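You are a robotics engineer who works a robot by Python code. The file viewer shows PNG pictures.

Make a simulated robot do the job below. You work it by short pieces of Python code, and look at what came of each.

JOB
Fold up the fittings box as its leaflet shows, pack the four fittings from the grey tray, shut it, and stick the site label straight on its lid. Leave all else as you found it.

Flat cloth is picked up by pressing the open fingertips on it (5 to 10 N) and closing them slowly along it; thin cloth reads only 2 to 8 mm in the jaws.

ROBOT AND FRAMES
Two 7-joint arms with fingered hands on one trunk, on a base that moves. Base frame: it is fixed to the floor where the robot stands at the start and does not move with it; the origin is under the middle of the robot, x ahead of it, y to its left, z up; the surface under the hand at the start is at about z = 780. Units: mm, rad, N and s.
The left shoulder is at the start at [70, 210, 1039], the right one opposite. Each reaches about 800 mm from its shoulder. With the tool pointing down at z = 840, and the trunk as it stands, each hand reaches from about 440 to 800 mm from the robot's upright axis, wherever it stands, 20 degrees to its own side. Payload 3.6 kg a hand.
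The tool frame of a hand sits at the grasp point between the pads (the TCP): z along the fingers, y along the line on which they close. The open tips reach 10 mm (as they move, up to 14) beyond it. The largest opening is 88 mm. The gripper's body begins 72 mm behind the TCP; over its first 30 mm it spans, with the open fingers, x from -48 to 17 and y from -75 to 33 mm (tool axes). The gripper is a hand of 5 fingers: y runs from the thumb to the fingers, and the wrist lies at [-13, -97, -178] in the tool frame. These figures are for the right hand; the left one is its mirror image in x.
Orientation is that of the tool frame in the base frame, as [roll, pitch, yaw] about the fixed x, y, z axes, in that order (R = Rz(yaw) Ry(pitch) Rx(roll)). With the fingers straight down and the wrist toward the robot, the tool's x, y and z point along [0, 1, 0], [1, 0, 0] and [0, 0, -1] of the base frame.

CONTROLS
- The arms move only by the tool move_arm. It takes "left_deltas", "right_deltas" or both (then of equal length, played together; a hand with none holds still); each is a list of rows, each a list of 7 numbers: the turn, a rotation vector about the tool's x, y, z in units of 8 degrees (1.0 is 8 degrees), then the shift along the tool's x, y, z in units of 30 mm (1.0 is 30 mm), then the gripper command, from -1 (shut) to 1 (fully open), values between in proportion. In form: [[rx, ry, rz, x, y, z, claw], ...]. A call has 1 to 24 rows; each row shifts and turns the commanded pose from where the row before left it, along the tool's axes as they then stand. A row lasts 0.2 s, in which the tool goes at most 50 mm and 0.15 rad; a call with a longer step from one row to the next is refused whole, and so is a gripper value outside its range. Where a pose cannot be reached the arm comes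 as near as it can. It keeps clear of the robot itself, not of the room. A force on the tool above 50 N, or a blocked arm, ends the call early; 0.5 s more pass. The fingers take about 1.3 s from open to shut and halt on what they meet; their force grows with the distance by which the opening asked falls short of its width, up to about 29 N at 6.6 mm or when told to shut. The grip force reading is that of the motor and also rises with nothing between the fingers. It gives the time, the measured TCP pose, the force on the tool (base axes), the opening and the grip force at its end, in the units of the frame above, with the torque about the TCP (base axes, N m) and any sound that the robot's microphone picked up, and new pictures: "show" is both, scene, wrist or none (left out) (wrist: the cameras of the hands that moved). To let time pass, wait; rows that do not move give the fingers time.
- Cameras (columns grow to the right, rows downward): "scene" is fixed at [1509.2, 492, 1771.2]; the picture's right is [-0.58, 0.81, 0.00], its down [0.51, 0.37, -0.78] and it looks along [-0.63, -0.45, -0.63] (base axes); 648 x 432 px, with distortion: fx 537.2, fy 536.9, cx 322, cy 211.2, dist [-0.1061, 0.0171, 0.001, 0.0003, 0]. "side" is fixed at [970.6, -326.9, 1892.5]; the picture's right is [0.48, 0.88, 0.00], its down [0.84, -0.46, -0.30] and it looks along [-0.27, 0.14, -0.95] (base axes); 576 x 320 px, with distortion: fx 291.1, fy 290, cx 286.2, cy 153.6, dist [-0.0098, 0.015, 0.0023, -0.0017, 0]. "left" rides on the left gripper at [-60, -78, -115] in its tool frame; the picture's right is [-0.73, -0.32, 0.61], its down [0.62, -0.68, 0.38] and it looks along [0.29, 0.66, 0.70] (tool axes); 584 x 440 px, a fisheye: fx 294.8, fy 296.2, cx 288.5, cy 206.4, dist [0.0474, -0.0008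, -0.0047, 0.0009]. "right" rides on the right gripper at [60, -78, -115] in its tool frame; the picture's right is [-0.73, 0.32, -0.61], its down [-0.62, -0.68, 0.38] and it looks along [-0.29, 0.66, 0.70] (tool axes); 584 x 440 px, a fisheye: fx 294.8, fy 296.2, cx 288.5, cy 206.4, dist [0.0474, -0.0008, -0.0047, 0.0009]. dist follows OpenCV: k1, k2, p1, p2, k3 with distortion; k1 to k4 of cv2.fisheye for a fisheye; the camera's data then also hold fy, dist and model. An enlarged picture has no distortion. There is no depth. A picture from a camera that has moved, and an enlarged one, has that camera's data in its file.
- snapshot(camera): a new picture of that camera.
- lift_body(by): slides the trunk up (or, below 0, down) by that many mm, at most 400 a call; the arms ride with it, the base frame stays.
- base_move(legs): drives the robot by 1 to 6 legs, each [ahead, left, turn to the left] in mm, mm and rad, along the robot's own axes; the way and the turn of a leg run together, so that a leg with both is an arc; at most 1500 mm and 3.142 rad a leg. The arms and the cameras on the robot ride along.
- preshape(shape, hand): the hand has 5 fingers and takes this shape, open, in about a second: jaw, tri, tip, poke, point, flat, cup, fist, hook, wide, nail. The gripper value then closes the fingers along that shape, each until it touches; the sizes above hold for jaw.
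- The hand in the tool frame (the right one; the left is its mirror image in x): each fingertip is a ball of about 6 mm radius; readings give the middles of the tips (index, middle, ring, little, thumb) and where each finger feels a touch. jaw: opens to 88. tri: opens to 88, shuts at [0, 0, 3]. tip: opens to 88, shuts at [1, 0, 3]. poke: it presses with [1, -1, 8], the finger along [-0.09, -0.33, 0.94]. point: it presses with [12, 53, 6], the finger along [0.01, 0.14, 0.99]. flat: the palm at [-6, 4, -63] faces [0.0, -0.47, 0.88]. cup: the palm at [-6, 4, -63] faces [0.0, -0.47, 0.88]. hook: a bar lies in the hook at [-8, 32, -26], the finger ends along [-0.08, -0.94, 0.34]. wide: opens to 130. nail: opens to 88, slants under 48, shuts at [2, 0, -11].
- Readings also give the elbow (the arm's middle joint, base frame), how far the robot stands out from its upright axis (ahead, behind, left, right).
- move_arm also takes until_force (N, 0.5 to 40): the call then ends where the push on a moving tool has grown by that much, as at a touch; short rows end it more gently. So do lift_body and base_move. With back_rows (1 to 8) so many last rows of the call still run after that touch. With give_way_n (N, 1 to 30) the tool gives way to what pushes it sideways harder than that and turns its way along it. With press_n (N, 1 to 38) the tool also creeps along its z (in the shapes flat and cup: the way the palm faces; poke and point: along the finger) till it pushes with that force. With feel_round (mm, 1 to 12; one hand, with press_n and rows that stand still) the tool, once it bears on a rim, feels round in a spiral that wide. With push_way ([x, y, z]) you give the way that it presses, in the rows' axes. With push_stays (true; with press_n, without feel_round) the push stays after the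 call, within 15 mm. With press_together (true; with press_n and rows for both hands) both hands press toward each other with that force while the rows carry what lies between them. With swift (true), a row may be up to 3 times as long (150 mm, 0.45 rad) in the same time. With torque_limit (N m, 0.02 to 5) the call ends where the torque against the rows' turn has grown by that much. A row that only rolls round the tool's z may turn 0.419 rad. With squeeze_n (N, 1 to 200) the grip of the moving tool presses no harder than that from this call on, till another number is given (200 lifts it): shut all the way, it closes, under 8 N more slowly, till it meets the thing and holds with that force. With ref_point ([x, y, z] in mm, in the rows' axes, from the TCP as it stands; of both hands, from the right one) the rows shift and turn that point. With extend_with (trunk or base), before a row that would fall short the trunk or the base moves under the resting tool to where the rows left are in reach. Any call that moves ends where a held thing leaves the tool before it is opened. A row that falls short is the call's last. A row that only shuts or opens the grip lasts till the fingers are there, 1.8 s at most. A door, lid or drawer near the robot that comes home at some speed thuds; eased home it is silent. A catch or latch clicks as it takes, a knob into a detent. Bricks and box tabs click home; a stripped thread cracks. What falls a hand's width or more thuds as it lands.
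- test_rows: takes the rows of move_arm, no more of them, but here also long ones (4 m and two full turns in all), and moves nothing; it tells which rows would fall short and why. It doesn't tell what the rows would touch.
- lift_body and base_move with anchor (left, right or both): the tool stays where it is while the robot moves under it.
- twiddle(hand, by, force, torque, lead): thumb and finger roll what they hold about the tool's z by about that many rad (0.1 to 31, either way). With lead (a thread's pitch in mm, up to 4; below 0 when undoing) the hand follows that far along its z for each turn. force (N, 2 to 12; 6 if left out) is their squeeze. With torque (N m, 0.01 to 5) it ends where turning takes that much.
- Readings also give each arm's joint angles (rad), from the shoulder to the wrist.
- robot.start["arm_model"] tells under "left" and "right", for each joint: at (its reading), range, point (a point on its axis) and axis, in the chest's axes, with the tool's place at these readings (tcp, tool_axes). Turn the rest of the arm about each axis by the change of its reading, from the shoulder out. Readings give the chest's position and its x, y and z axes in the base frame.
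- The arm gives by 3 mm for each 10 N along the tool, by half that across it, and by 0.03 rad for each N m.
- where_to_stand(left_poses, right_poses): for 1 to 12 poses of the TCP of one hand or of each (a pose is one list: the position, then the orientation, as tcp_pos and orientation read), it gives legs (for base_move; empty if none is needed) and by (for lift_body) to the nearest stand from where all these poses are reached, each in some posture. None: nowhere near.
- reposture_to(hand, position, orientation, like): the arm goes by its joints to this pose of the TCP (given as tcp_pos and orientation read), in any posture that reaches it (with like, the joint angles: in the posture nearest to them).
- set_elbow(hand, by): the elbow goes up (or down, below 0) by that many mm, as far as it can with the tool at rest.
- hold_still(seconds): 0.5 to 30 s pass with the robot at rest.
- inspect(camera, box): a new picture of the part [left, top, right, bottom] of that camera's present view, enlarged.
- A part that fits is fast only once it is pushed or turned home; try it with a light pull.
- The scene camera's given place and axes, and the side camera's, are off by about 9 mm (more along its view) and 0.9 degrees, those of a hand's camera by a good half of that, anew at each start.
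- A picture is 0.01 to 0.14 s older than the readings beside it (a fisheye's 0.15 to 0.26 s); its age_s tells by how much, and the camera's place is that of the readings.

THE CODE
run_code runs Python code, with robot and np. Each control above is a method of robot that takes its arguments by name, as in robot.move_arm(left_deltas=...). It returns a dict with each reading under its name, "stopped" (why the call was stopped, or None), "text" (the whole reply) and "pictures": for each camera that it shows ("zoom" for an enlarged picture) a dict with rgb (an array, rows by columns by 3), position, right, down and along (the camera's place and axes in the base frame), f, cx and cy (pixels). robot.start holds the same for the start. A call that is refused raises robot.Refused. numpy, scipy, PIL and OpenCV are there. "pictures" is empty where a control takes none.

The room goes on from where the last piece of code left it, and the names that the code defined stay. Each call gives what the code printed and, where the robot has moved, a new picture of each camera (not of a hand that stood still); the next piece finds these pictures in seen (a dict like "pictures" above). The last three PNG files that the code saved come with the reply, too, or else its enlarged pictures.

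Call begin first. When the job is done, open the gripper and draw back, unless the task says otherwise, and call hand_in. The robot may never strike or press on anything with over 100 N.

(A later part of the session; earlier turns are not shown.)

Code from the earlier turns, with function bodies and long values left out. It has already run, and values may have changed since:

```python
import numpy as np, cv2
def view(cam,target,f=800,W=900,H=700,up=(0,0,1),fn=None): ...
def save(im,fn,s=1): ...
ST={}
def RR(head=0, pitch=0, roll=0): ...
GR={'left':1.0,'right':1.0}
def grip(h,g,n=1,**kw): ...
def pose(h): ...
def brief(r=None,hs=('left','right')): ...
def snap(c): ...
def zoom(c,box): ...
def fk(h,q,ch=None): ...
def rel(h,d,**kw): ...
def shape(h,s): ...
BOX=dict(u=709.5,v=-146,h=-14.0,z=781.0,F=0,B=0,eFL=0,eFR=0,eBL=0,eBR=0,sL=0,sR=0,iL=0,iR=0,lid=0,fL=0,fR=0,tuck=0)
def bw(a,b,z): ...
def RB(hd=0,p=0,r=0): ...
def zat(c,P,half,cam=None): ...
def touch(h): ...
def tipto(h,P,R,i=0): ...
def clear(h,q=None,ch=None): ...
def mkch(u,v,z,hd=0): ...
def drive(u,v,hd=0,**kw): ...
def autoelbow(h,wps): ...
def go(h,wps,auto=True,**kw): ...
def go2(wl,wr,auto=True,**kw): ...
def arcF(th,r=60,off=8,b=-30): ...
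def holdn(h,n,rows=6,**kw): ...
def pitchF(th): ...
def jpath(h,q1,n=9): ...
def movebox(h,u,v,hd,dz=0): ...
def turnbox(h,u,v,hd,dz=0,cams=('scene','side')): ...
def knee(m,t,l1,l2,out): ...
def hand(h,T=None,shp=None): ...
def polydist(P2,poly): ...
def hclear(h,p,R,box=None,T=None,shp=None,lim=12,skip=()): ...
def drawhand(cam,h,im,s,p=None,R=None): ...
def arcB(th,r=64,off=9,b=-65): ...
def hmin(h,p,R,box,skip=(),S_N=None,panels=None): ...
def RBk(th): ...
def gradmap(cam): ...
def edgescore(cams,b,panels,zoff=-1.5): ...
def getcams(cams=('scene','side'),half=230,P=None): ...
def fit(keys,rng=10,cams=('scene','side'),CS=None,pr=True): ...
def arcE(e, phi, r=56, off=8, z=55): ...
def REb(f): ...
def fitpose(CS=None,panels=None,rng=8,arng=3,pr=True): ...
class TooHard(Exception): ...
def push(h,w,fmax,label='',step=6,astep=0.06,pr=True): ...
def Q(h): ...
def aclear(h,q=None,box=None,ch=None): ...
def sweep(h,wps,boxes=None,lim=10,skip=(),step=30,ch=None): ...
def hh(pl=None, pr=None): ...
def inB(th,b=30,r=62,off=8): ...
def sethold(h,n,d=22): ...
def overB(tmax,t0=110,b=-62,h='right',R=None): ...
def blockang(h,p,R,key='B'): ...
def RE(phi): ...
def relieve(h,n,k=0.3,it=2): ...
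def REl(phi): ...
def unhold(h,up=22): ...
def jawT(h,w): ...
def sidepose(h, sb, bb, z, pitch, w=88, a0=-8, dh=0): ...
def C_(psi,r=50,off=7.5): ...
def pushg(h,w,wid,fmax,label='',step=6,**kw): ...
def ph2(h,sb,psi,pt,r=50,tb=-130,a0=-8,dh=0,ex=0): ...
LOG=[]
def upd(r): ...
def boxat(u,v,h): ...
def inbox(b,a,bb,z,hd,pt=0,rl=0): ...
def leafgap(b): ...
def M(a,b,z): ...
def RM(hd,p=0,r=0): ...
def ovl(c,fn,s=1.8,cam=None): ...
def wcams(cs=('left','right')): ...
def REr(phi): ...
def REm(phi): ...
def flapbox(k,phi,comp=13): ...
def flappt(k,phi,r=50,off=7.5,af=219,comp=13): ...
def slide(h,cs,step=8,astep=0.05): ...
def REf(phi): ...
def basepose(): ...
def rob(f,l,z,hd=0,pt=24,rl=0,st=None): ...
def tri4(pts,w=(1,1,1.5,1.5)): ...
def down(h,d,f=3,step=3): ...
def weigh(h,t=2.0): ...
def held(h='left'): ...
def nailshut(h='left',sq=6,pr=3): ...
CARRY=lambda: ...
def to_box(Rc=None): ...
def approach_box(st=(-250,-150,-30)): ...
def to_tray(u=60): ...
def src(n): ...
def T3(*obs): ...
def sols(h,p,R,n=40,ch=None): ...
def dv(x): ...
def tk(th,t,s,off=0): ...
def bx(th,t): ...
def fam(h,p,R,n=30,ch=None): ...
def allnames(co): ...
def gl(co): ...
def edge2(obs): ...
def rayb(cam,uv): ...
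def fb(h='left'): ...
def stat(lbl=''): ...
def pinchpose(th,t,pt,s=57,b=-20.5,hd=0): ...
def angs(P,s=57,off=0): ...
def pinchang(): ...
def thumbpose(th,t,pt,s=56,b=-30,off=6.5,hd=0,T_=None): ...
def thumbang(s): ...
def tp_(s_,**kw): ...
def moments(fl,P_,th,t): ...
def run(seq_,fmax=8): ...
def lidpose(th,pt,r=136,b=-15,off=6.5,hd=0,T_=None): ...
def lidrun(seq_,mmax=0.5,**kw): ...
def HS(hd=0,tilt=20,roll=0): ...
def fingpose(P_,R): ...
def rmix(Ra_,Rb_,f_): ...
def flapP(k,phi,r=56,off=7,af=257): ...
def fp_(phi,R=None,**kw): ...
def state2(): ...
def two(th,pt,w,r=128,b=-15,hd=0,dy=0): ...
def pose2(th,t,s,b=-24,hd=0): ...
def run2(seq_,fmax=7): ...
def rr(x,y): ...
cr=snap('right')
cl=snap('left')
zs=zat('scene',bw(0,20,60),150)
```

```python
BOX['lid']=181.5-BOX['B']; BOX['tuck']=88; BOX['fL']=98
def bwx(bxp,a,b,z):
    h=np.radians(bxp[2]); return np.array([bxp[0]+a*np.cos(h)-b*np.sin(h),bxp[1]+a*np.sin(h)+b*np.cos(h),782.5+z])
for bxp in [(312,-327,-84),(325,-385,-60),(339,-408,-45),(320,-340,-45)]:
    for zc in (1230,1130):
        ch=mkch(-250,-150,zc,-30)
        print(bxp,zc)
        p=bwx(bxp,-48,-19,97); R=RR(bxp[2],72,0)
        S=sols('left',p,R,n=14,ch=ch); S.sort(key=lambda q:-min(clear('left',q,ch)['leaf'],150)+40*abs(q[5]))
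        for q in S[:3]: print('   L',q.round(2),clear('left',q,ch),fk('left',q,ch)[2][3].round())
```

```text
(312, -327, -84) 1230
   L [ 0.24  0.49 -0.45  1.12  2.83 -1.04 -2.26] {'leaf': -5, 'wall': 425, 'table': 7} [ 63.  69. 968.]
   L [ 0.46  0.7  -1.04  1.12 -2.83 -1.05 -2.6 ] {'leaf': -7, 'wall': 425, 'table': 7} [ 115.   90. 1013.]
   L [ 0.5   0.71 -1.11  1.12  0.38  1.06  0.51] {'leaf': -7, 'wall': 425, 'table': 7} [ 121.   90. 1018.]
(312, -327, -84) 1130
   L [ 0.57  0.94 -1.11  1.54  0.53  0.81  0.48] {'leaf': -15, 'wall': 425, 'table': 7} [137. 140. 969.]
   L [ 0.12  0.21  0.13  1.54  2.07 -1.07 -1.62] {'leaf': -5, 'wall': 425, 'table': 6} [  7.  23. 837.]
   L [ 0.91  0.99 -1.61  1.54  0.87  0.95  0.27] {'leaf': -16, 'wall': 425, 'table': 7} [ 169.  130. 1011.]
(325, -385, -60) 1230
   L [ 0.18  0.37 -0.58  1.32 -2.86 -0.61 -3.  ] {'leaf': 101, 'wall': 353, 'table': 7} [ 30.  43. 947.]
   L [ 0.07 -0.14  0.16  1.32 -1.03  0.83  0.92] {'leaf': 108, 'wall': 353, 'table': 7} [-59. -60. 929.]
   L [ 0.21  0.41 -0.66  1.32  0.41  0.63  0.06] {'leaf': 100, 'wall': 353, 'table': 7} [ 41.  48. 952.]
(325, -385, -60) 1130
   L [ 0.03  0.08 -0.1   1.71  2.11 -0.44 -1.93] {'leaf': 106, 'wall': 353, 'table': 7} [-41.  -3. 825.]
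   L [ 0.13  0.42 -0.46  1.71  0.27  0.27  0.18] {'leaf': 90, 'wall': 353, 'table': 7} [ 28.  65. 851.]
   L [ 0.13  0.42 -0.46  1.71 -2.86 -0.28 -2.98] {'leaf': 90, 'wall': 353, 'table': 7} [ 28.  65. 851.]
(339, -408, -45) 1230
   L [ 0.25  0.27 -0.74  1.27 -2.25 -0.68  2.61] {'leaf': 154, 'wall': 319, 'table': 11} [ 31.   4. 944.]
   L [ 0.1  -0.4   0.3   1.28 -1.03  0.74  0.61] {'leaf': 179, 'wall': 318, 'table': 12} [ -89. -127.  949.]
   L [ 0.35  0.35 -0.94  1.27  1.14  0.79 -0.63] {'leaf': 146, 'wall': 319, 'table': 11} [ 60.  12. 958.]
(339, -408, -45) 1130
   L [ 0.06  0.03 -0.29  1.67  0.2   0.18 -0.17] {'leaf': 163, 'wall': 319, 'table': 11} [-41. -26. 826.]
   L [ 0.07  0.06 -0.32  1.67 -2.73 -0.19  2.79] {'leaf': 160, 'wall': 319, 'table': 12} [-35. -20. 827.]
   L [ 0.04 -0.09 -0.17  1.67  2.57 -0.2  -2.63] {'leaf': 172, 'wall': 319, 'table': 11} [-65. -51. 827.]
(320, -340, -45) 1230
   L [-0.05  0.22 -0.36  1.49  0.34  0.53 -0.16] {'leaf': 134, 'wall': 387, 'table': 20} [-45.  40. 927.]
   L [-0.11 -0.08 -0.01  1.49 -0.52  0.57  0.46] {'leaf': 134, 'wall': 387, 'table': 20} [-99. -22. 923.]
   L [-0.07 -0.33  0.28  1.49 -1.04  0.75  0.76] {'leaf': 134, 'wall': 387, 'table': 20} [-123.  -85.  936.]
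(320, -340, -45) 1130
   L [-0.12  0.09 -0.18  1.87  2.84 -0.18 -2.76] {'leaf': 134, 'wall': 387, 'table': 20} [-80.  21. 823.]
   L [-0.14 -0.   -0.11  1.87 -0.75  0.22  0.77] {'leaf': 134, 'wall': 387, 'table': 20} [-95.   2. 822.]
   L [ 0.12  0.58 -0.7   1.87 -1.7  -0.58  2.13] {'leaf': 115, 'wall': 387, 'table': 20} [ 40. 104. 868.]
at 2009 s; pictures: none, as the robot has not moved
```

```python
go('left',[(bw(-90,0,160),RB(0,15,0))],quiet=True,auto=False,step=10)
unhold('right',up=25)
shape('left','point'); print(ST['left_fingertips'],GR)
CS=getcams(('scene','side','left','right')); fitpose(CS,rng=4,arng=2)
B0=(float(BOX['u']),float(BOX['v']),float(BOX['h'])); B1=(326.,-340.,-36.)
def bmix(f_): return tuple(np.array(B0)+(np.array(B1)-np.array(B0))*f_)
def lw(f_,a=88.5,z=64):
    bxp=bmix(f_); return tipto('left',bwx(bxp,a,98,z),RR(-62+18*f_,-8,0))
def rw(f_,a=-90.5,z=55):
    bxp=bmix(f_); return tipto('right',bwx(bxp,a,-100,z),RR(-8,30,0))
bxs=lambda f_: dict(zip('uvh',bmix(f_)))
fs=[0,0.25,0.5,0.75,1]
sweep('left',[lw(0,98,125),lw(0,98)]+[lw(f_) for f_ in fs],boxes=[bxs(0)]*2+[bxs(f_) for f_ in fs],lim=8)
sweep('right',[rw(0,-100,115),rw(0,-100)]+[rw(f_) for f_ in fs],boxes=[bxs(0)]*2+[bxs(f_) for f_ in fs],lim=8)
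for f_ in fs: print(hh(lw(f_),rw(f_)))
```

```text
unhold [ 1.01 -0.32  4.5 ]
[[-12.0, 53.1, 1.0], [7.5, -5.9, -46.4], [21.4, -8.9, -47.0], [31.6, -9.5, -50.6], [-16.5, 28.1, -22.5]] {'left': 1.0, 'right': 1.0}
pose [ 309.75 -327.74  -84.46] [np.float64(102.4), np.float64(102.4), np.float64(102.4)]
0 [1.49, 0.38, -1.89, 0.92, 1.76, -0.74, -0.06] e0.001 [83, 340, 226] (198, 'rL') {}
1 [1.35, 0.31, -1.87, 0.74, 1.79, -0.67, -0.17] e0.000 [146, 339, 166] (138, 'lid') {'Mm/lid': 2, 'Mp/lid': 2, 'Mm/rL': 2, 'Mp/rL': 2, 'Mm/iL': 2, 'Mp/iL': 2, 'Rp/rL': 3, 'Rm/rL': 3, 'Td/lid': 4, 'Rp/sL': 4, 'Rm/sL': 4, 'Mm/fL': 4, 'Mp/fL': 4, 'Td/B': 6, 'Rp/iL': 6, 'Rm/iL': 6, 'Im/B': 7, 'Id/B': 8}
2 [1.36, 0.35, -1.88, 0.81, 1.77, -0.66, -0.15] e0.000 [138, 349, 166] (138, 'lid') {'Id/B': -2, 'Im/B': -1, 'Im/lid': -1, 'Id/lid': 0, 'Mm/lid': 2, 'Mp/lid': 2, 'Mm/rL': 2, 'Mp/rL': 2, 'Mm/iL': 2, 'Mp/iL': 2, 'Rp/rL': 3, 'Rm/rL': 3, 'Rp/sL': 4, 'Rm/sL': 4, 'Td/lid': 5, 'Mm/fL': 5, 'Mp/fL': 5, 'Rp/iL': 6, 'Rm/iL': 6}
3 [1.37, 0.39, -1.9, 0.82, 1.75, -0.64, -0.07] e0.000 [125, 369, 166] (135, 'rL') {'Id/B': -2, 'Im/B': -1, 'Im/lid': -1, 'Id/lid': 0, 'Mm/rL': 0, 'Mp/rL': 0, 'Mm/iL': 1, 'Mp/iL': 1, 'Mm/lid': 2, 'Mp/lid': 2, 'Rp/rL': 3, 'Rm/rL': 3, 'Rp/sL': 4, 'Rm/sL': 4, 'Mm/fL': 4, 'Mp/fL': 4, 'Td/lid': 5, 'Mm/sL': 5, 'Mp/sL': 5}
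4 [1.39, 0.44, -1.94, 0.88, 1.71, -0.62, 0.04] e0.000 [110, 391, 166] (133, 'rL') {'Id/B': -1, 'Im/B': -1, 'Im/lid': -1, 'Mm/rL': -1, 'Mp/rL': -1, 'Id/lid': 0, 'Mm/iL': 1, 'Mp/iL': 1, 'Mm/lid': 3, 'Mp/lid': 3, 'Mm/sL': 3, 'Mp/sL': 3, 'Mm/fL': 4, 'Mp/fL': 4, 'Td/lid': 5, 'Rp/sL': 5, 'Rm/sL': 5, 'Rp/rL': 5, 'Rm/rL': 5, 'Mm/eBL': 6, 'Mp/eBL': 6}
5 [1.42, 0.51, -2.0, 0.97, 1.65, -0.59, 0.19] e0.000 [96, 414, 166] (133, 'rL') {'Id/B': -1, 'Im/B': -1, 'Mm/rL': -1, 'Mp/rL': -1, 'Id/lid': 0, 'Im/lid': 0, 'Mm/sL': 2, 'Mp/sL': 2, 'Mm/iL': 2, 'Mp/iL': 2, 'Mm/lid': 4, 'Mp/lid': 4, 'Td/lid': 5, 'Mm/fL': 5, 'Mp/fL': 5, 'Mm/eBL': 6, 'Mp/eBL': 6, 'Rp/sL': 7, 'Rm/sL': 7, 'Rp/rL': 7, 'Rm/rL': 7}
6 [1.47, 0.57, -2.07, 1.08, 1.55, -0.56, 0.39] e0.000 [86, 437, 166] (134, 'rL') {'Id/B': -1, 'Im/B': -1, 'Mm/rL': -1, 'Mp/rL': -1, 'Id/lid': 0, 'Im/lid': 0, 'Mm/sL': 1, 'Mp/sL': 1, 'Mm/iL': 3, 'Mp/iL': 3, 'Td/lid': 5, 'Mm/eBL': 5, 'Mp/eBL': 5, 'Mm/lid': 6, 'Mp/lid': 6, 'Mm/fL': 6, 'Mp/fL': 6}
0 [-0.12, -0.04, -0.89, 1.9, -0.72, -0.83, 0.63] e0.000 [224, 200, 182] (182, 'sR') {}
1 [-0.15, -0.04, -0.85, 1.72, -0.85, -0.65, 0.79] e0.000 [211, 302, 141] (158, 'sR') {'Mm/sR': 3, 'Mp/sR': 3, 'Mm/eFR': 5, 'Mp/eFR': 5, 'Mm/F': 6, 'Mp/F': 6}
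2 [-0.13, -0.02, -0.84, 1.73, -0.82, -0.65, 0.78] e0.001 [219, 302, 140] (156, 'sR') {'Im/F': -1, 'Id/F': 0, 'Ip/F': 2, 'Im/eFR': 2, 'Mm/sR': 2, 'Mp/sR': 2, 'Mm/eFR': 4, 'Ip/eFR': 4, 'Mp/eFR': 4, 'Im/sR': 5, 'Ip/sR': 5, 'Mm/F': 7, 'Mp/F': 7, 'Id/eFR': 7, 'Im/rR': 7, 'Ip/rR': 7, 'Im/iR': 7}
3 [-0.13, 0.06, -0.81, 1.79, -0.75, -0.65, 0.76] e0.000 [248, 290, 148] (160, 'sR') {'Id/F': 1, 'Im/F': 2, 'Mm/sR': 4, 'Mp/sR': 4, 'Ip/F': 6, 'Im/eFR': 6, 'Mm/eFR': 7, 'Mp/eFR': 7, 'Mm/F': 8, 'Mp/F': 8}
4 [-0.11, 0.14, -0.79, 1.84, -0.66, -0.64, 0.75] e0.000 [263, 265, 150] (164, 'sR') {'Id/F': 1, 'Im/F': 4}
5 [-0.08, 0.21, -0.76, 1.85, -0.57, -0.62, 0.74] e0.000 [292, 239, 152] (169, 'F') {'Id/F': 1, 'Im/F': 5}
6 [-0.02, 0.27, -0.74, 1.84, -0.48, -0.6, 0.74] e0.000 [320, 214, 146] (173, 'F') {'Id/F': 1, 'Im/F': 7}
(169, 'cam', 'Ip')
(174, 'cam', 'Ip')
(180, 'cam', 'Ip')
(188, 'cam', 'Ip')
(197, 'cam', 'Ip')
at 2018 s; pictures: scene, right, left, side, 2534_zoom.png, 2536_zoom.png
```

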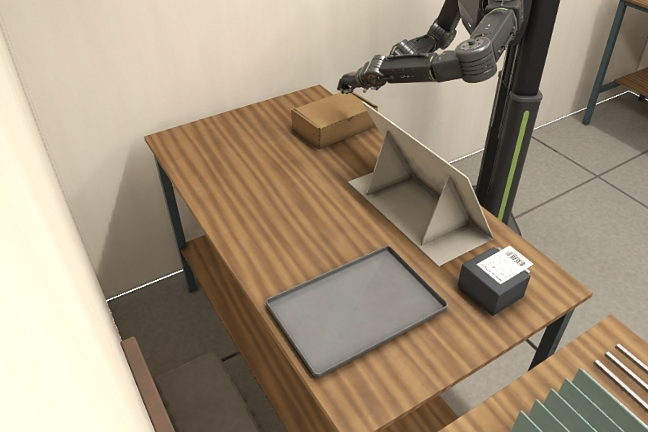

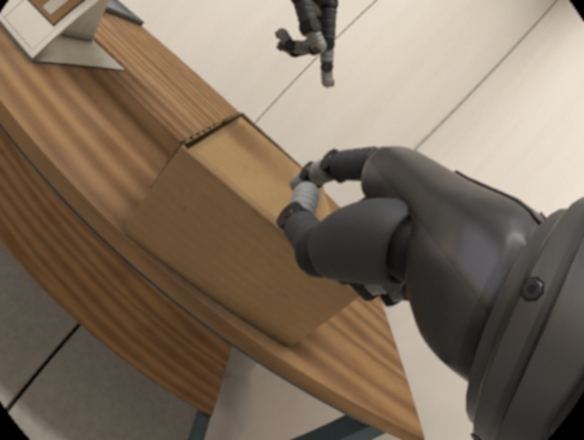

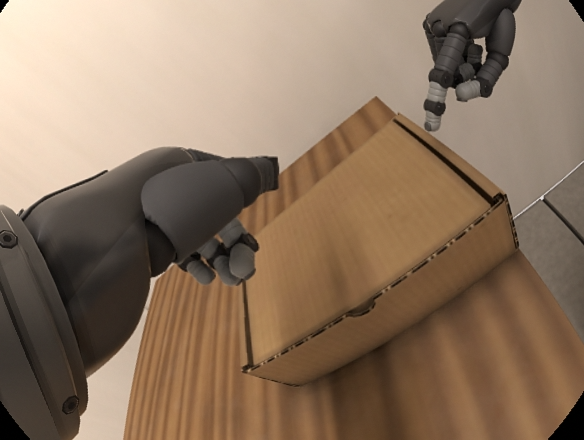

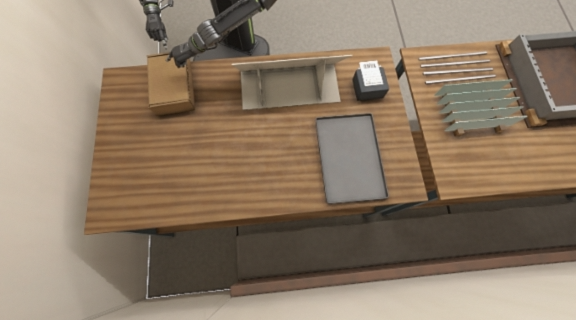

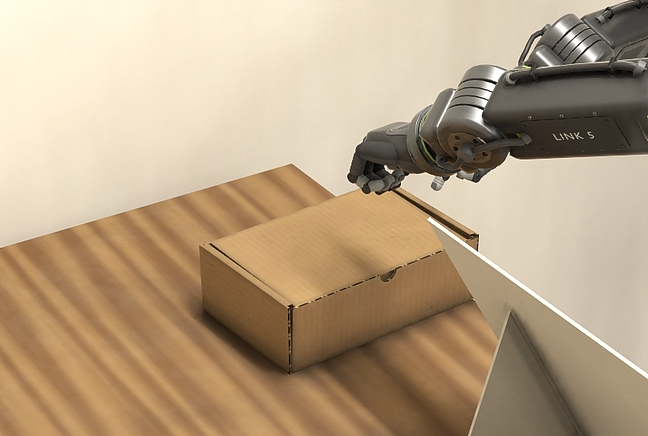

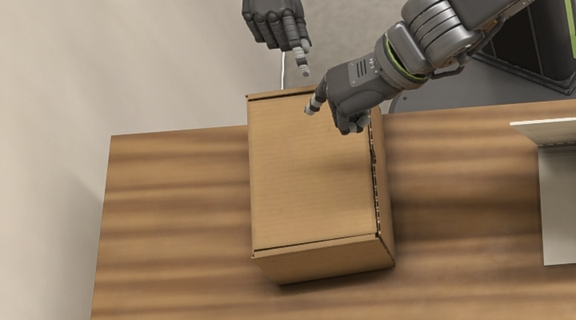

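```python
def lw(f_,a=88.5,z=69):
    bxp=bmix(f_); return tipto('left',bwx(bxp,a,95,z),RR(-62+18*f_,-8,0))
def rw(f_,a=-91,z=62):
    bxp=bmix(f_); return tipto('right',bwx(bxp,a,-104,z),RR(-8,30,0))
go('left',[lw(0,99,135)],quiet=True,auto=False,step=12,astep=0.07); print(Q('left'),clear('left'))
go('right',[rw(0,-102,118)],quiet=True,step=10,astep=0.06); print(Q('right'),clear('right'))
go2([lw(0,99)],[rw(0,-102)],quiet=True,step=6); stat('placed'); print(touch('right'))
go2([lw(0)],[rw(0)],quiet=True,step=3); stat('contact'); print(touch('right'))
for f_ in (0.12,0.25):
    go2([lw(f_)],[rw(f_)],quiet=True,step=4,astep=0.04); BOX.update(bxs(f_)); fl,fr=stat(str(f_)); print(touch('right'),clear('right'))
    assert max(np.linalg.norm(fl),np.linalg.norm(fr))<8
ovl('side','a.png',cam=zat('side',bw(0,0,60),220))
```

```text
[1.5, 0.42, -1.85, 0.98, 1.69, -0.77, 0.0] {'leaf': 156, 'wall': 340, 'table': 239}
[-0.1, -0.01, -0.92, 1.93, -0.72, -0.87, 0.66] {'leaf': 225, 'wall': 301, 'table': 188}
placed L [-0.1  0.4 -0.1] R [-0.1  0.2  0.3] w 0.0 gf 0.1 {} tipsI/T [99.7 95.7 68. ] [82.6 85.2 94.8] Rtip [-102.6 -103.6   62.2] [1.36, 0.32, -1.84, 0.79, 1.73, -0.69, -0.13]
{}
contact L [-0.2 -0.3  0.1] R [-0.7 -0.2  0.2] w 0.0 gf 0.1 {} tipsI/T [89.3 94.9 68.4] [72.1 84.4 95.2] Rtip [ -92.2 -104.9   62.5] [1.37, 0.36, -1.85, 0.85, 1.71, -0.68, -0.1]
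{'I': [-87.0, -105.2, 64.1]}
0.12 L [-0.6 -0.   0.3] R [-0.7  0.2  0.3] w 80.5 gf 0.0 {} tipsI/T [92.9 95.9 71.7] [71.3 86.3 96.1] Rtip [ -89.6 -105.2   62.7] [1.37, 0.38, -1.85, 0.85, 1.7, -0.68, -0.07]
{'I': [-84.0, -105.0, 62.6]} {'leaf': 235, 'wall': 293, 'table': 153}
0.25 L [ 0.9 -0.3 -0.1] R [-1.   0.1 -0.2] w 80.5 gf 0.1 {'I': [81.9, 93.5, 68.9]} tipsI/T [87.3 94.2 67.6] [66.3 85.6 92.9] Rtip [ -90.  -102.6   59.3] [1.37, 0.41, -1.86, 0.87, 1.68, -0.66, -0.03]
{'I': [-85.3, -100.5, 59.5]} {'leaf': 249, 'wall': 281, 'table': 157}
at 2033 s; pictures: scene, right, left, side, a.png
```

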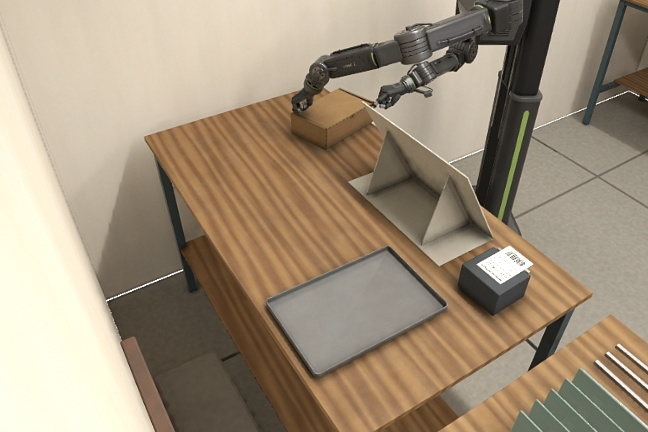

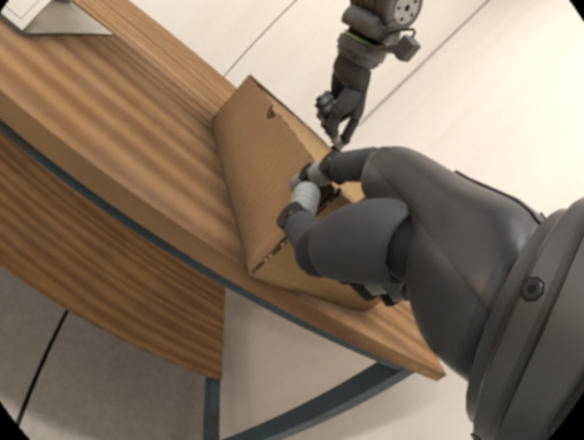

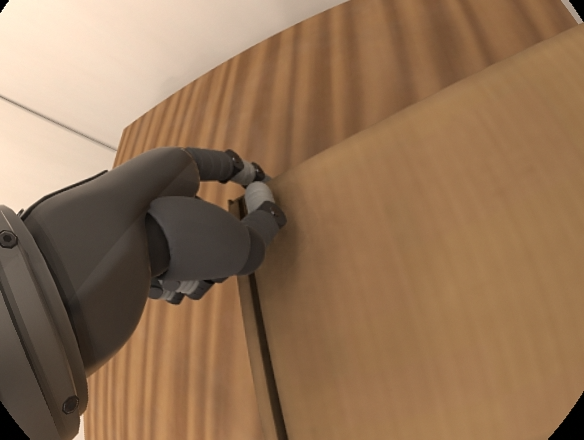

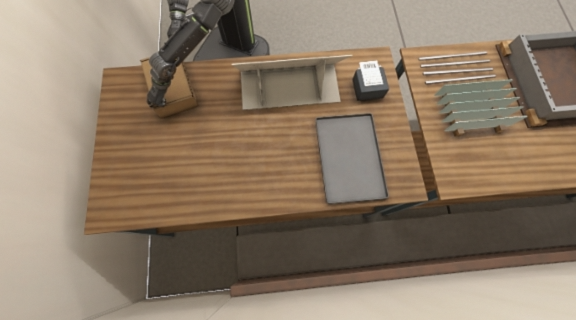

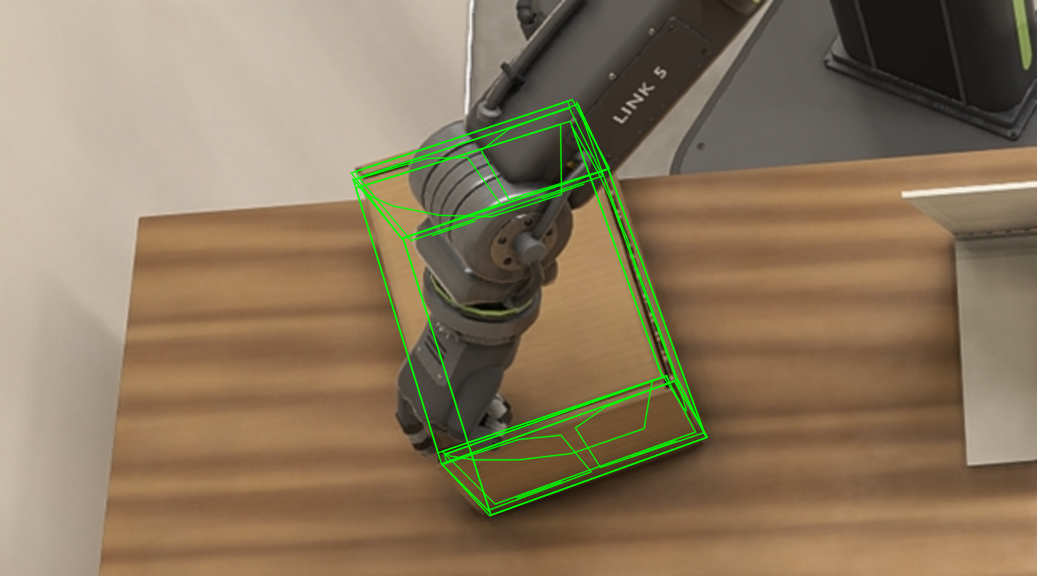

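```python
for f_ in (0.4,0.55,0.7,0.85,1.0):
    go2([lw(f_)],[rw(f_)],quiet=True,step=4,astep=0.04); BOX.update(bxs(f_)); fl,fr=stat(str(f_)); print(touch('right'),clear('right'),clear('left'))
    assert max(np.linalg.norm(fl),np.linalg.norm(fr))<8
go2([lw(1,98)],[rw(1,-101)],quiet=True,step=3)
go2([lw(1,98,140)],[rw(1,-110,110)],quiet=True,step=8)
p,R=pose('left')
go('left',[(np.array([300,-230,960.]),RR(-40,15,0))],quiet=True,auto=False,step=15,astep=0.07); print(Q('left'),clear('left'),hh())
CS=getcams(('scene','side')); fitpose(CS,rng=12,arng=4); fitpose(CS,rng=3,arng=1)
ovl('side','a.png',cam=zat('side',bw(0,0,60),220)); ovl('scene','b.png',cam=zat('scene',bw(0,0,60),220))
```

```text
0.4 L [-0.2  0.2 -0.1] R [-0.4 -0.   0.3] w 0.0 gf 0.1 {} tipsI/T [88.3 93.4 67.8] [65.4 87.6 93.4] Rtip [ -92.  -105.3   62.3] [1.4, 0.44, -1.94, 0.92, 1.7, -0.62, 0.05]
{} {'leaf': 268, 'wall': 265, 'table': 161} {'leaf': 117, 'wall': 382, 'table': 171}
0.55 L [ 0.3 -0.3  0.6] R [-0.6  0.2  0. ] w 80.5 gf 0.0 {'I': [82.6, 98.4, 71.4]} tipsI/T [87.6 96.9 67.7] [65.3 92.1 93.9] Rtip [ -91.2 -104.5   61.2] [1.42, 0.48, -1.96, 0.95, 1.66, -0.62, 0.12]
{'I': [-84.9, -101.7, 59.8]} {'leaf': 285, 'wall': 250, 'table': 160} {'leaf': 108, 'wall': 396, 'table': 172}
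0.7 L [ 0.  -0.1 -0.2] R [-1.  -0.  -0.3] w 80.5 gf 0.1 {'I': [82.1, 95.5, 71.8]} tipsI/T [87.5 95.2 69.9] [65.  91.8 95.7] Rtip [ -90.4 -104.4   62.1] [1.44, 0.52, -1.98, 1.0, 1.62, -0.6, 0.21]
{'I': [-84.1, -100.3, 62.4]} {'leaf': 302, 'wall': 235, 'table': 160} {'leaf': 100, 'wall': 409, 'table': 173}
0.85 L [ 0.1  0.1 -0.5] R [-0.7  0.2 -0.2] w 80.5 gf 0.1 {} tipsI/T [88.6 93.8 68. ] [65.9 93.6 93.8] Rtip [ -89.2 -101.4   61.4] [1.45, 0.55, -2.0, 1.05, 1.57, -0.59, 0.3]
{'I': [-82.7, -100.0, 60.9]} {'leaf': 319, 'wall': 222, 'table': 157} {'leaf': 93, 'wall': 421, 'table': 172}
1.0 L [ 0.1 -0.1  0.1] R [-0.8 -0.3 -0.1] w 0.0 gf 0.2 {'I': [83.2, 96.1, 76.0]} tipsI/T [87.7 95.9 70.9] [64.5 96.6 96.1] Rtip [ -91.3 -103.8   62.6] [1.47, 0.59, -2.04, 1.12, 1.5, -0.59, 0.42]
{'I': [-84.1, -103.0, 62.2]} {'leaf': 336, 'wall': 207, 'table': 155} {'leaf': 87, 'wall': 436, 'table': 173}
[1.54, 1.1, -1.98, 2.16, 0.32, -0.86, 1.46] {'leaf': 154, 'wall': 477, 'table': 243} (172, 'cam', 'palm')
pose [ 328.63 -341.93  -37.04] [np.float64(57.7), np.float64(58.5), np.float64(60.4)]
pose [ 328.62 -341.96  -37.04] [np.float64(57.7), np.float64(60.4), np.float64(60.4)]
at 2051 s; pictures: scene, right, left, side, a.png, b.png
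```

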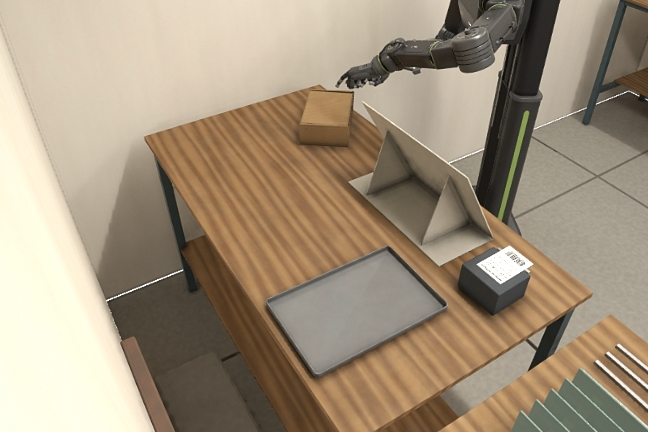

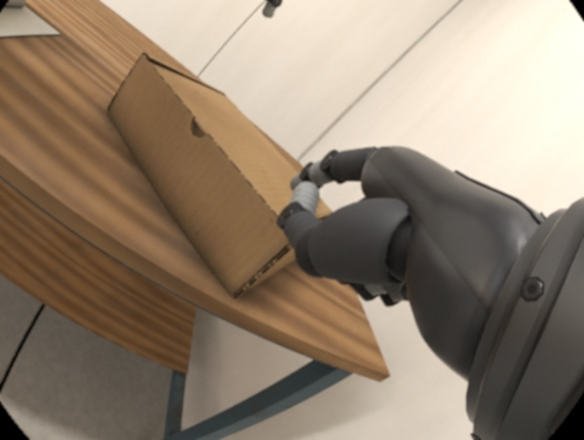

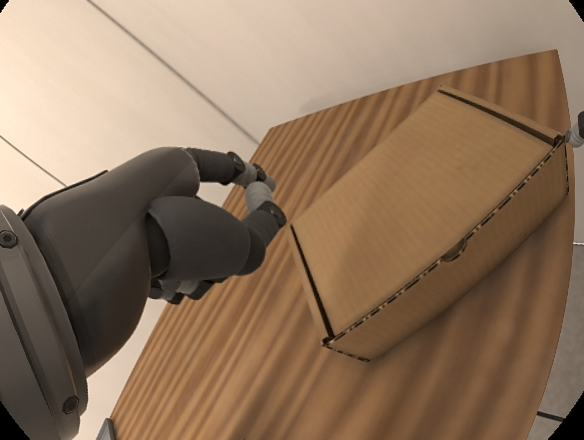

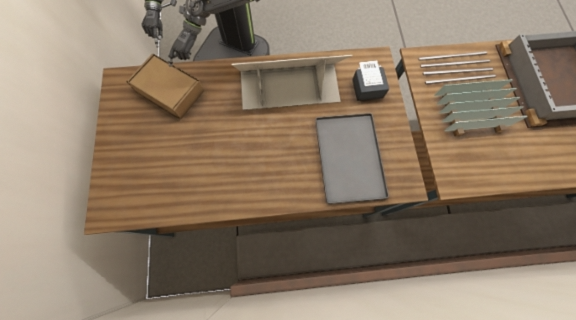

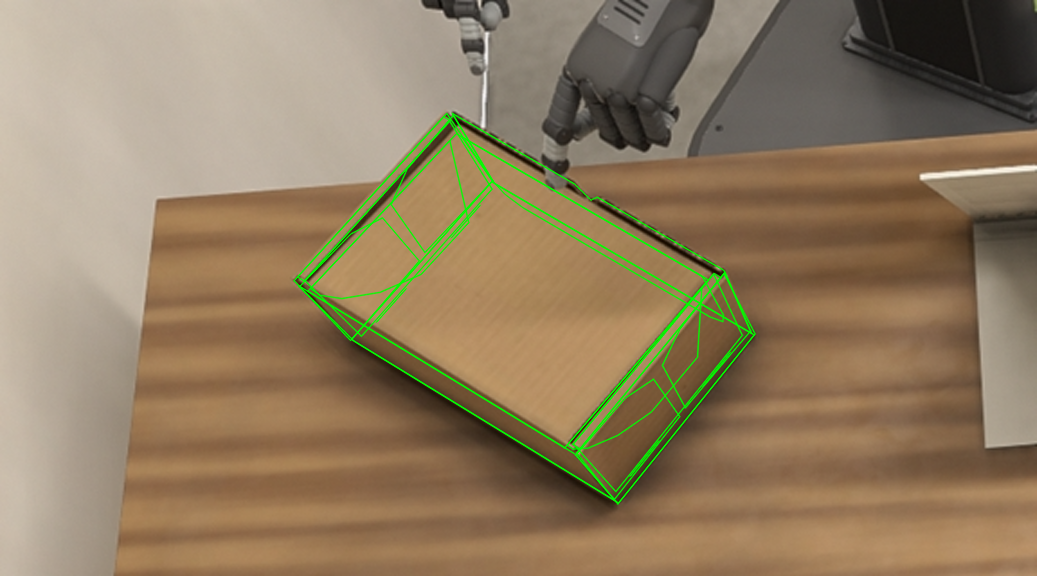

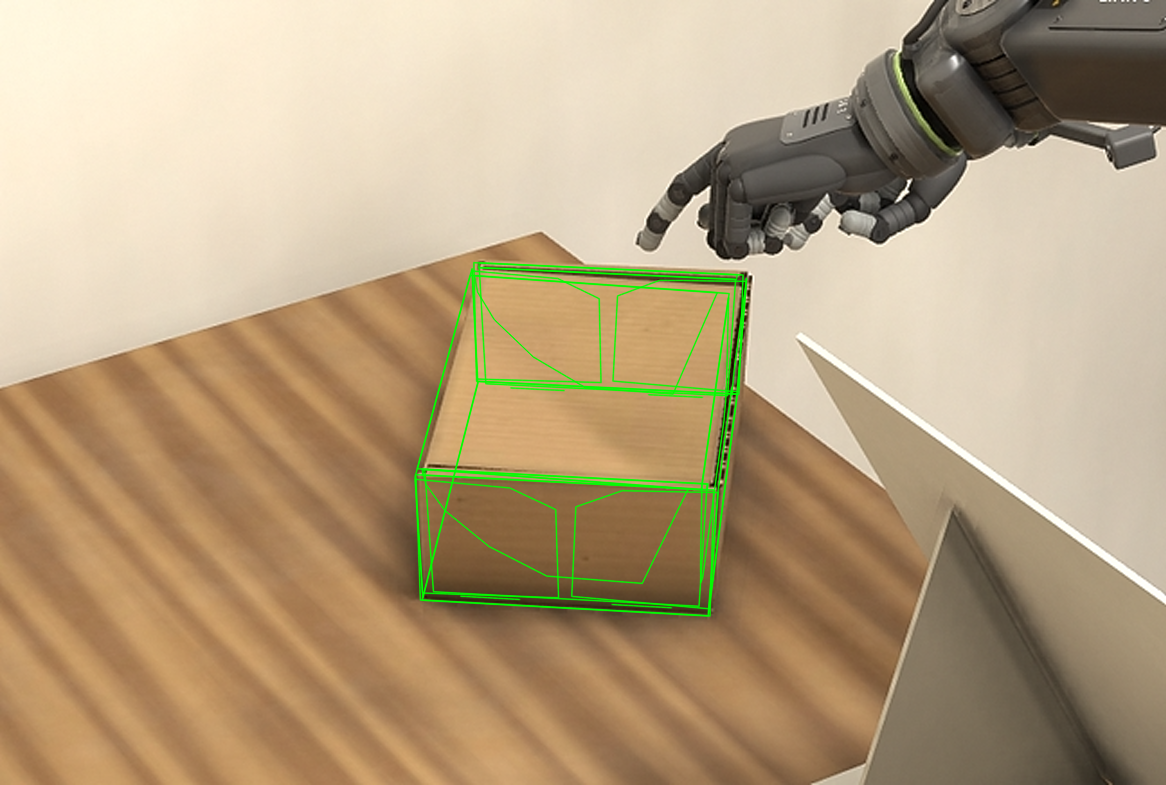

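```python
for w in [(np.array([50,-380,860.]),RR(0,30,0)),(np.array([-100,-450,760.]),RR(-15,20,0)),rob(175,-335,690,hd=-5,pt=12)]:
    go('right',[w],quiet=True,step=20,astep=0.08); print(Q('right'),clear('right'))
shape('left','tri'); grip('left',40/44-1,n=2)
drive(-400,-140,-30)
go('left',[rob(540,150,960,hd=0,pt=30)],quiet=True,auto=False,step=15); print(Q('left'),clear('left'))
drive(-400,350,-30)
print(basepose())
for st in [(-260,350,0),(-300,330,-10),(-300,380,-30)]:
    ch=mkch(st[0],st[1],1230,st[2]); print(st)
    S=sols('left',np.array([315,512,851.]),RR(-2,70,0),n=14,ch=ch); S.sort(key=lambda q:abs(q[4])+abs(q[6]))
    for q in S[:3]: print('   L',q.round(2),clear('left',q,ch),fk('left',q,ch)[2][3].round())
```

```text
[-0.18, 0.63, -0.74, 2.24, -0.36, -0.62, 0.74] {'leaf': 387, 'wall': 147, 'table': 256}
[-0.77, 0.62, -0.33, 2.14, -0.68, -0.38, 1.04] {'leaf': 525, 'wall': 204, 'table': 351}
[-1.04, 0.34, 0.15, 1.87, -0.79, -0.03, 1.22] {'leaf': 669, 'wall': 174, 'table': 483}
base T [-396.6  -140.31] hd -29.7 None {'leaf': 235, 'wall': 490, 'table': 262} {'leaf': 793, 'wall': 188, 'table': 635} 212
[1.34, 0.85, -1.88, 2.11, -0.06, -1.25, 1.8] {'leaf': 282, 'wall': 428, 'table': 249}
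base T [-401.66  348.87] hd -30.1 None {'leaf': 159, 'wall': 913, 'table': 249} {'leaf': 657, 'wall': 675, 'table': 636} 702
(np.float64(-401.6649575756036), np.float64(348.8725725186613), np.float64(-30.143441183271214))
(-260, 350, 0)
   L [ 0.04 -0.3   0.33  1.3  -0.74  0.66  0.42] {'leaf': 83, 'wall': 1125, 'table': 9} [-149.  479.  936.]
   L [ 0.11  0.3  -0.56  1.3   0.94  0.73 -0.6 ] {'leaf': 83, 'wall': 1166, 'table': 9} [-131.  638.  938.]
   L [ 0.32  0.5  -1.02  1.3   1.4   1.   -0.74] {'leaf': 83, 'wall': 1166, 'table': 9} [-85. 685. 969.]
(-300, 330, -10)
   L [ 0.27 -0.4   0.92  1.29 -1.22  0.88  0.7 ] {'leaf': 83, 'wall': 1066, 'table': 9} [-116.  413.  954.]
   L [ 0.22  0.61 -0.81  1.29  1.39  0.99 -0.66] {'leaf': 83, 'wall': 1166, 'table': 9} [-91. 668. 977.]
   L [ 0.49  0.73 -1.33  1.29  1.73  1.25 -0.67] {'leaf': 83, 'wall': 1166, 'table': 9} [ -40.  685. 1016.]
(-300, 380, -30)
   L [ 0.03 -0.3   0.89  1.49 -0.77  0.68  0.55] {'leaf': 83, 'wall': 1099, 'table': 9} [-144.  454.  932.]
   L [-0.28  0.32  0.05  1.49  0.93  0.75 -0.59] {'leaf': 83, 'wall': 1166, 'table': 9} [-129.  638.  942.]
   L [ 0.04  0.9  -0.9   1.49  1.75  1.4  -0.76] {'leaf': 83, 'wall': 1166, 'table': 9} [   3.  711. 1023.]
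at 2067 s; pictures: scene, right, left, side
```

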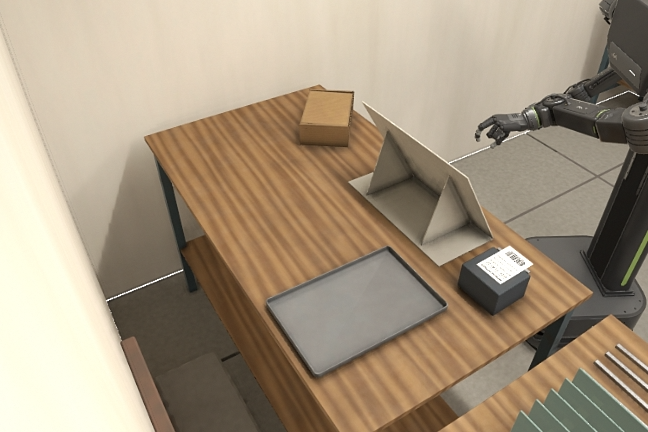

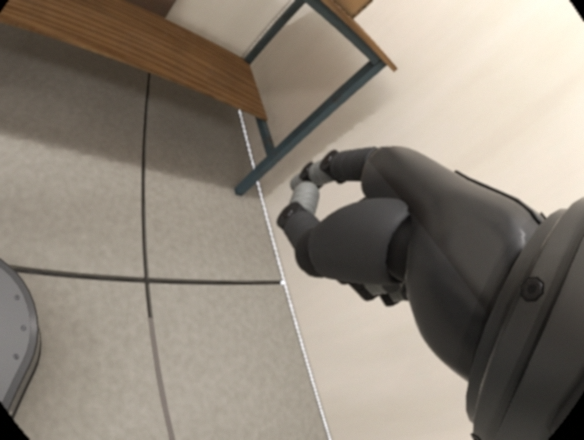

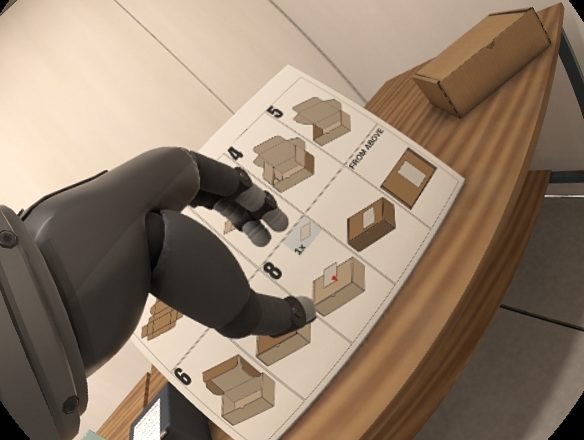

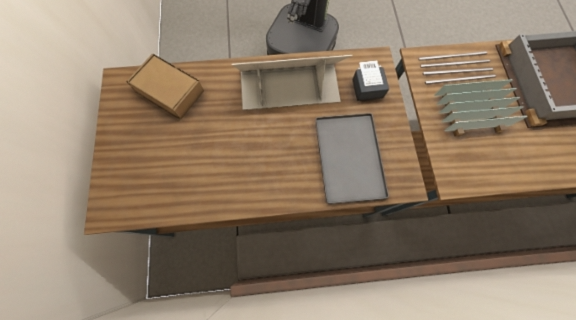

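```python
zz=zoom('left',[370,135,450,220]); save(zz['rgb'],'a.png',2)
zz2=zoom('left',[290,185,410,325]); save(zz2['rgb'],'b.png',2)
print(zz['rgb'].shape)
```

```text
(584, 584, 3)
at 2067 s; pictures: a.png, b.png
```

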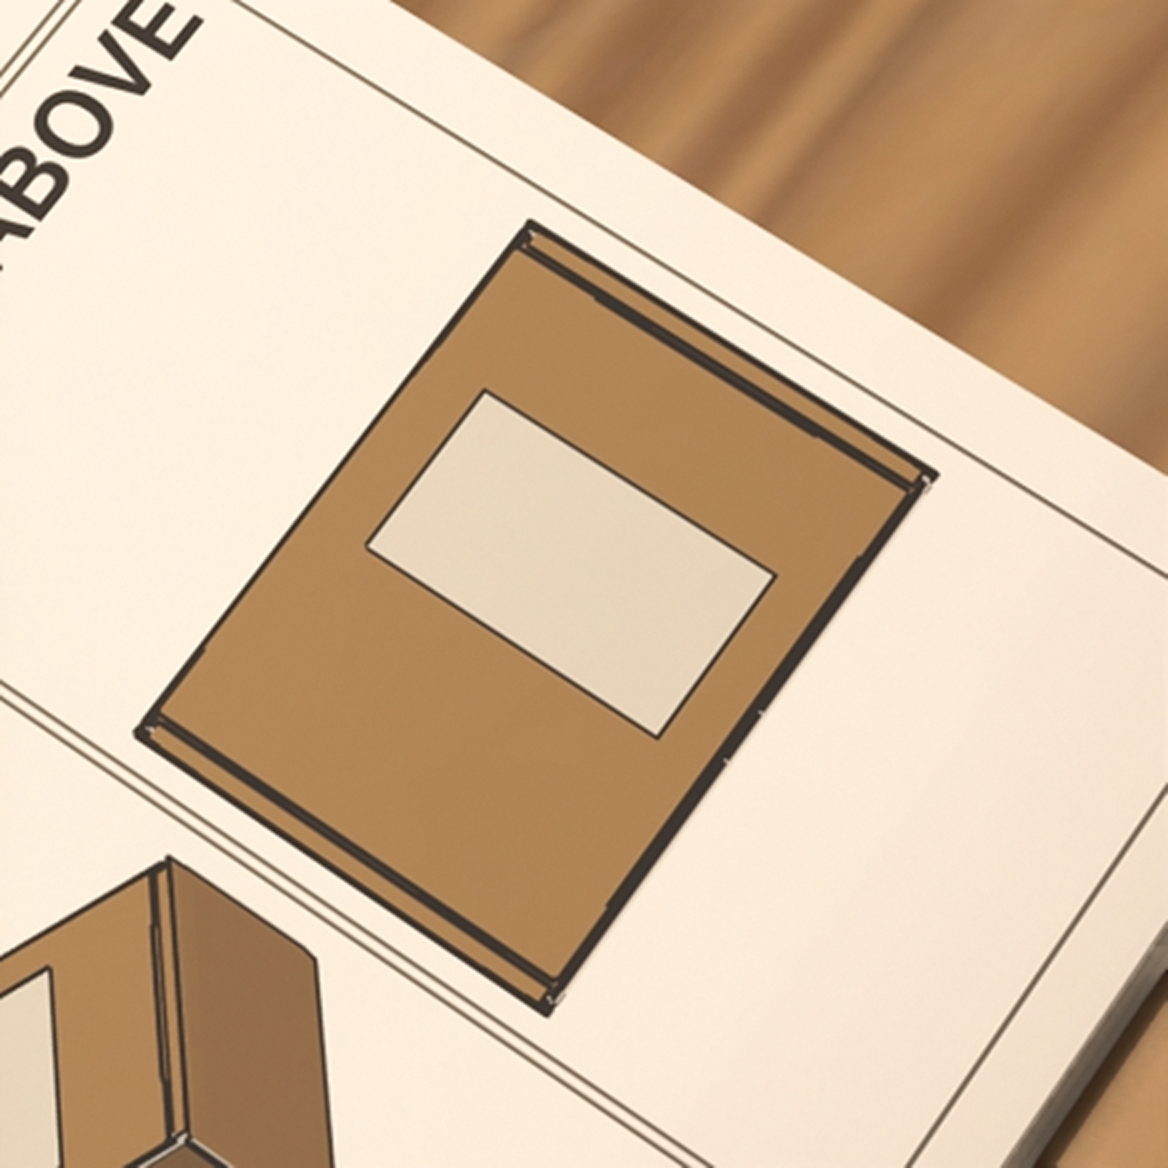

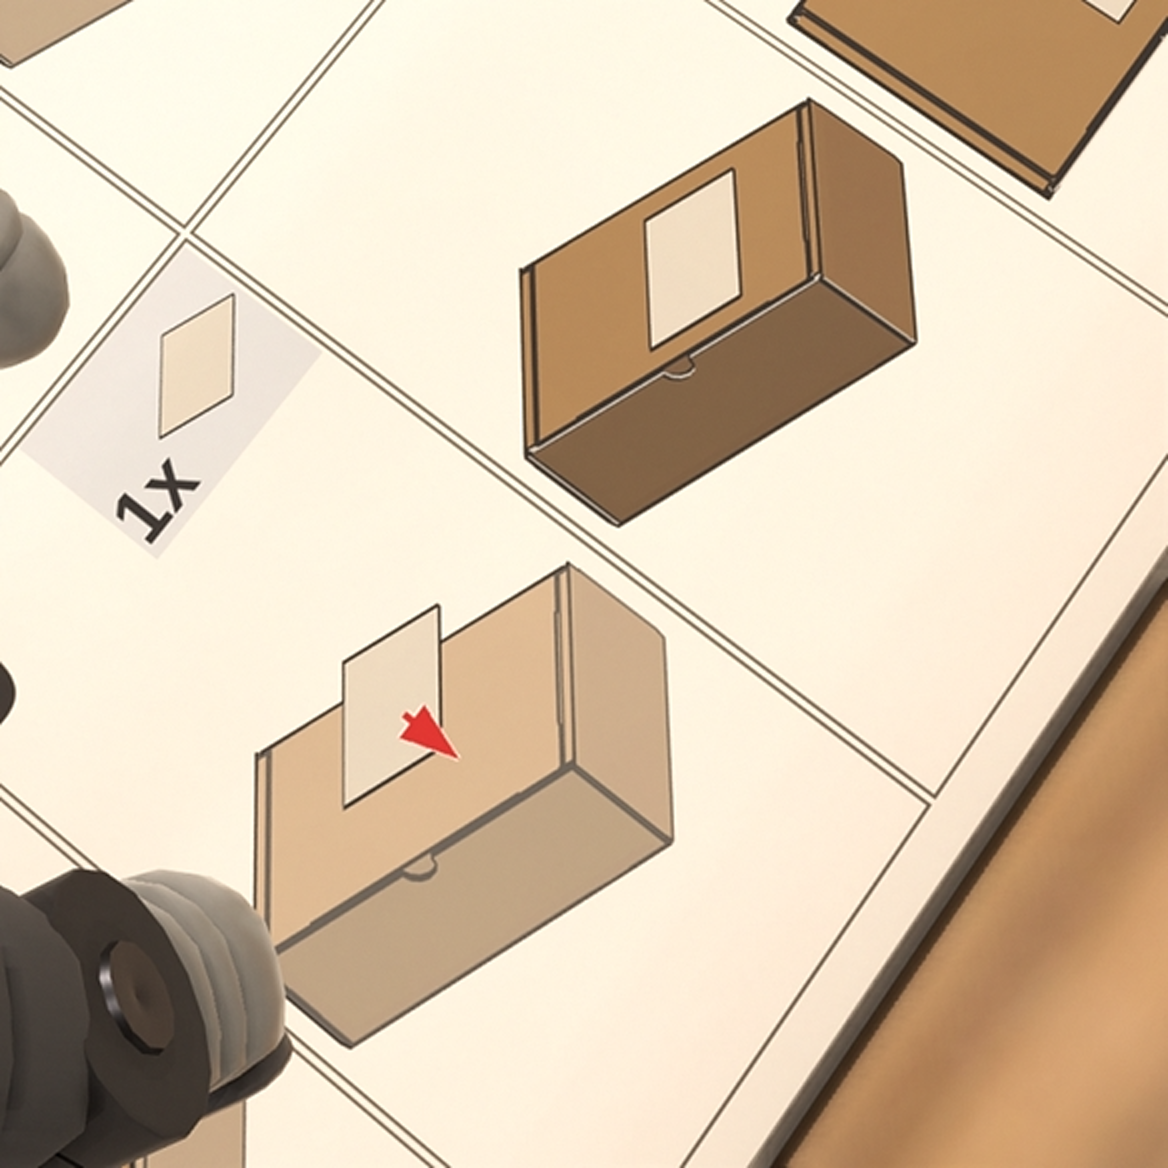

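```python
srcp=np.float32([[137,734],[530,222],[937,474],[548,1014]])   # back-left, back-right, front-right, front-left
dstp=np.float32([[81,124],[81,-124],[-81,-124],[-81,124]])
Hh=cv2.getPerspectiveTransform(srcp,dstp)
L_=cv2.perspectiveTransform(np.float32([[[366,547],[485,390],[776,576],[657,738],[744,738]]]),Hh)[0]; print(L_.round(1),L_[:4].mean(0))
drive(-400,350,0)
print(pose('left')[0],Q('left'))
W=[(np.array([170,512,930.]),RR(-2,50,0)),(np.array([170,512,880.]),RR(-2,68,0))]
sweep('left',W)
```

```text
[[ 57.8  17.9]
 [ 58.  -58.1]
 [-57.8 -57.6]
 [-57.5  18.1]
 [-80.3   0.4]] [  0.12 -19.93]
base T [-401.19  346.79] hd -0.5 None {'leaf': 184, 'wall': 1148, 'table': 258} {'leaf': 466, 'wall': 681, 'table': 453} 700
[149.26 498.12 959.7 ] [1.34, 0.85, -1.88, 2.11, -0.07, -1.25, 1.8]
0 [1.15, 0.81, -1.94, 1.89, -0.66, -1.27, 2.08] e0.000 [163, 1154, 194] (770, 'F') {}
1 [0.85, 0.65, -1.84, 1.5, -1.14, -1.41, 2.33] e0.000 [145, 1166, 134] (765, 'F') {}
at 2069 s; pictures: scene, right, left, side
```

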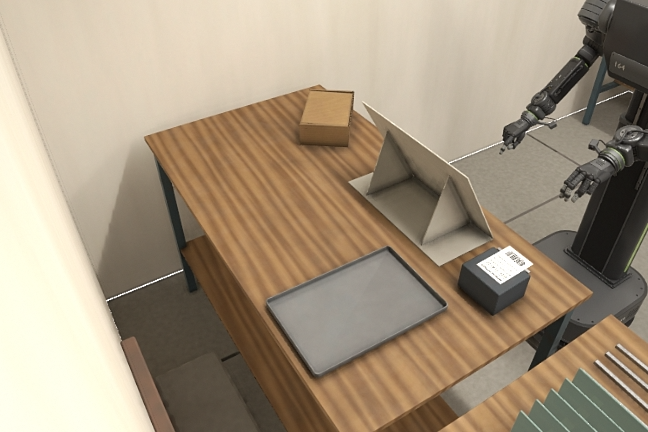

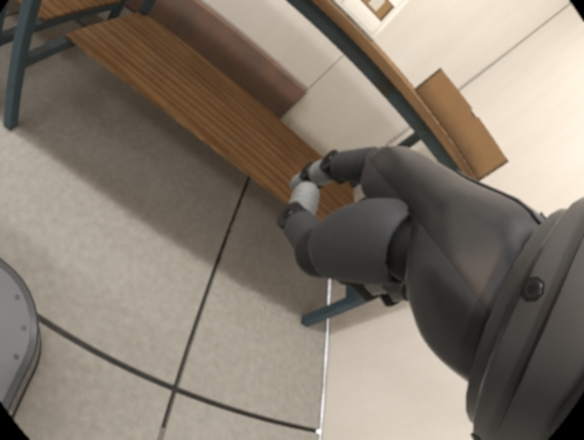

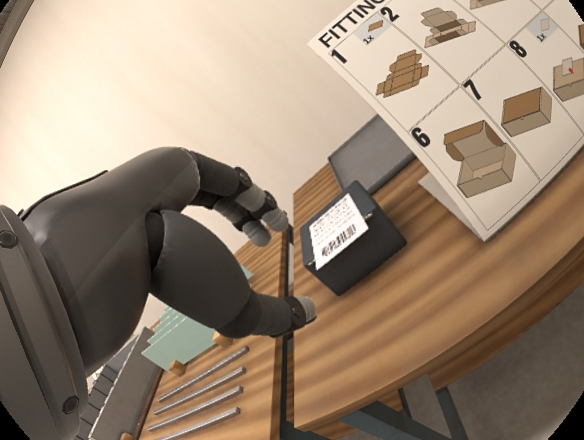

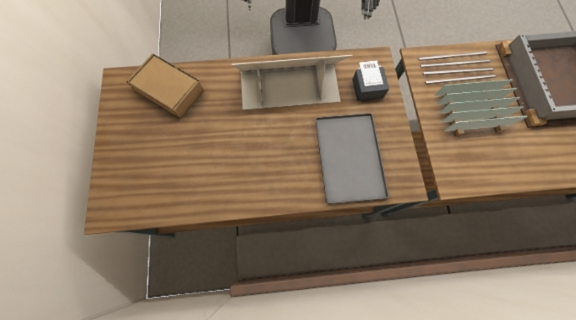

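```python
import inspect as _i
print(basepose())
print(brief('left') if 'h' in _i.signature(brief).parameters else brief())
```

```text
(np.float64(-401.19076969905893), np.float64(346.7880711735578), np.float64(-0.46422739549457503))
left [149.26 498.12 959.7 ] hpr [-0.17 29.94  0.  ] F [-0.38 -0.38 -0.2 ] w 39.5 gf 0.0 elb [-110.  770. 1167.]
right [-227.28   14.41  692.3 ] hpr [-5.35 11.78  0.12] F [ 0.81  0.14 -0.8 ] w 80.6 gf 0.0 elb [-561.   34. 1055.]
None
at 2069 s; pictures: none, as the robot has not moved
```

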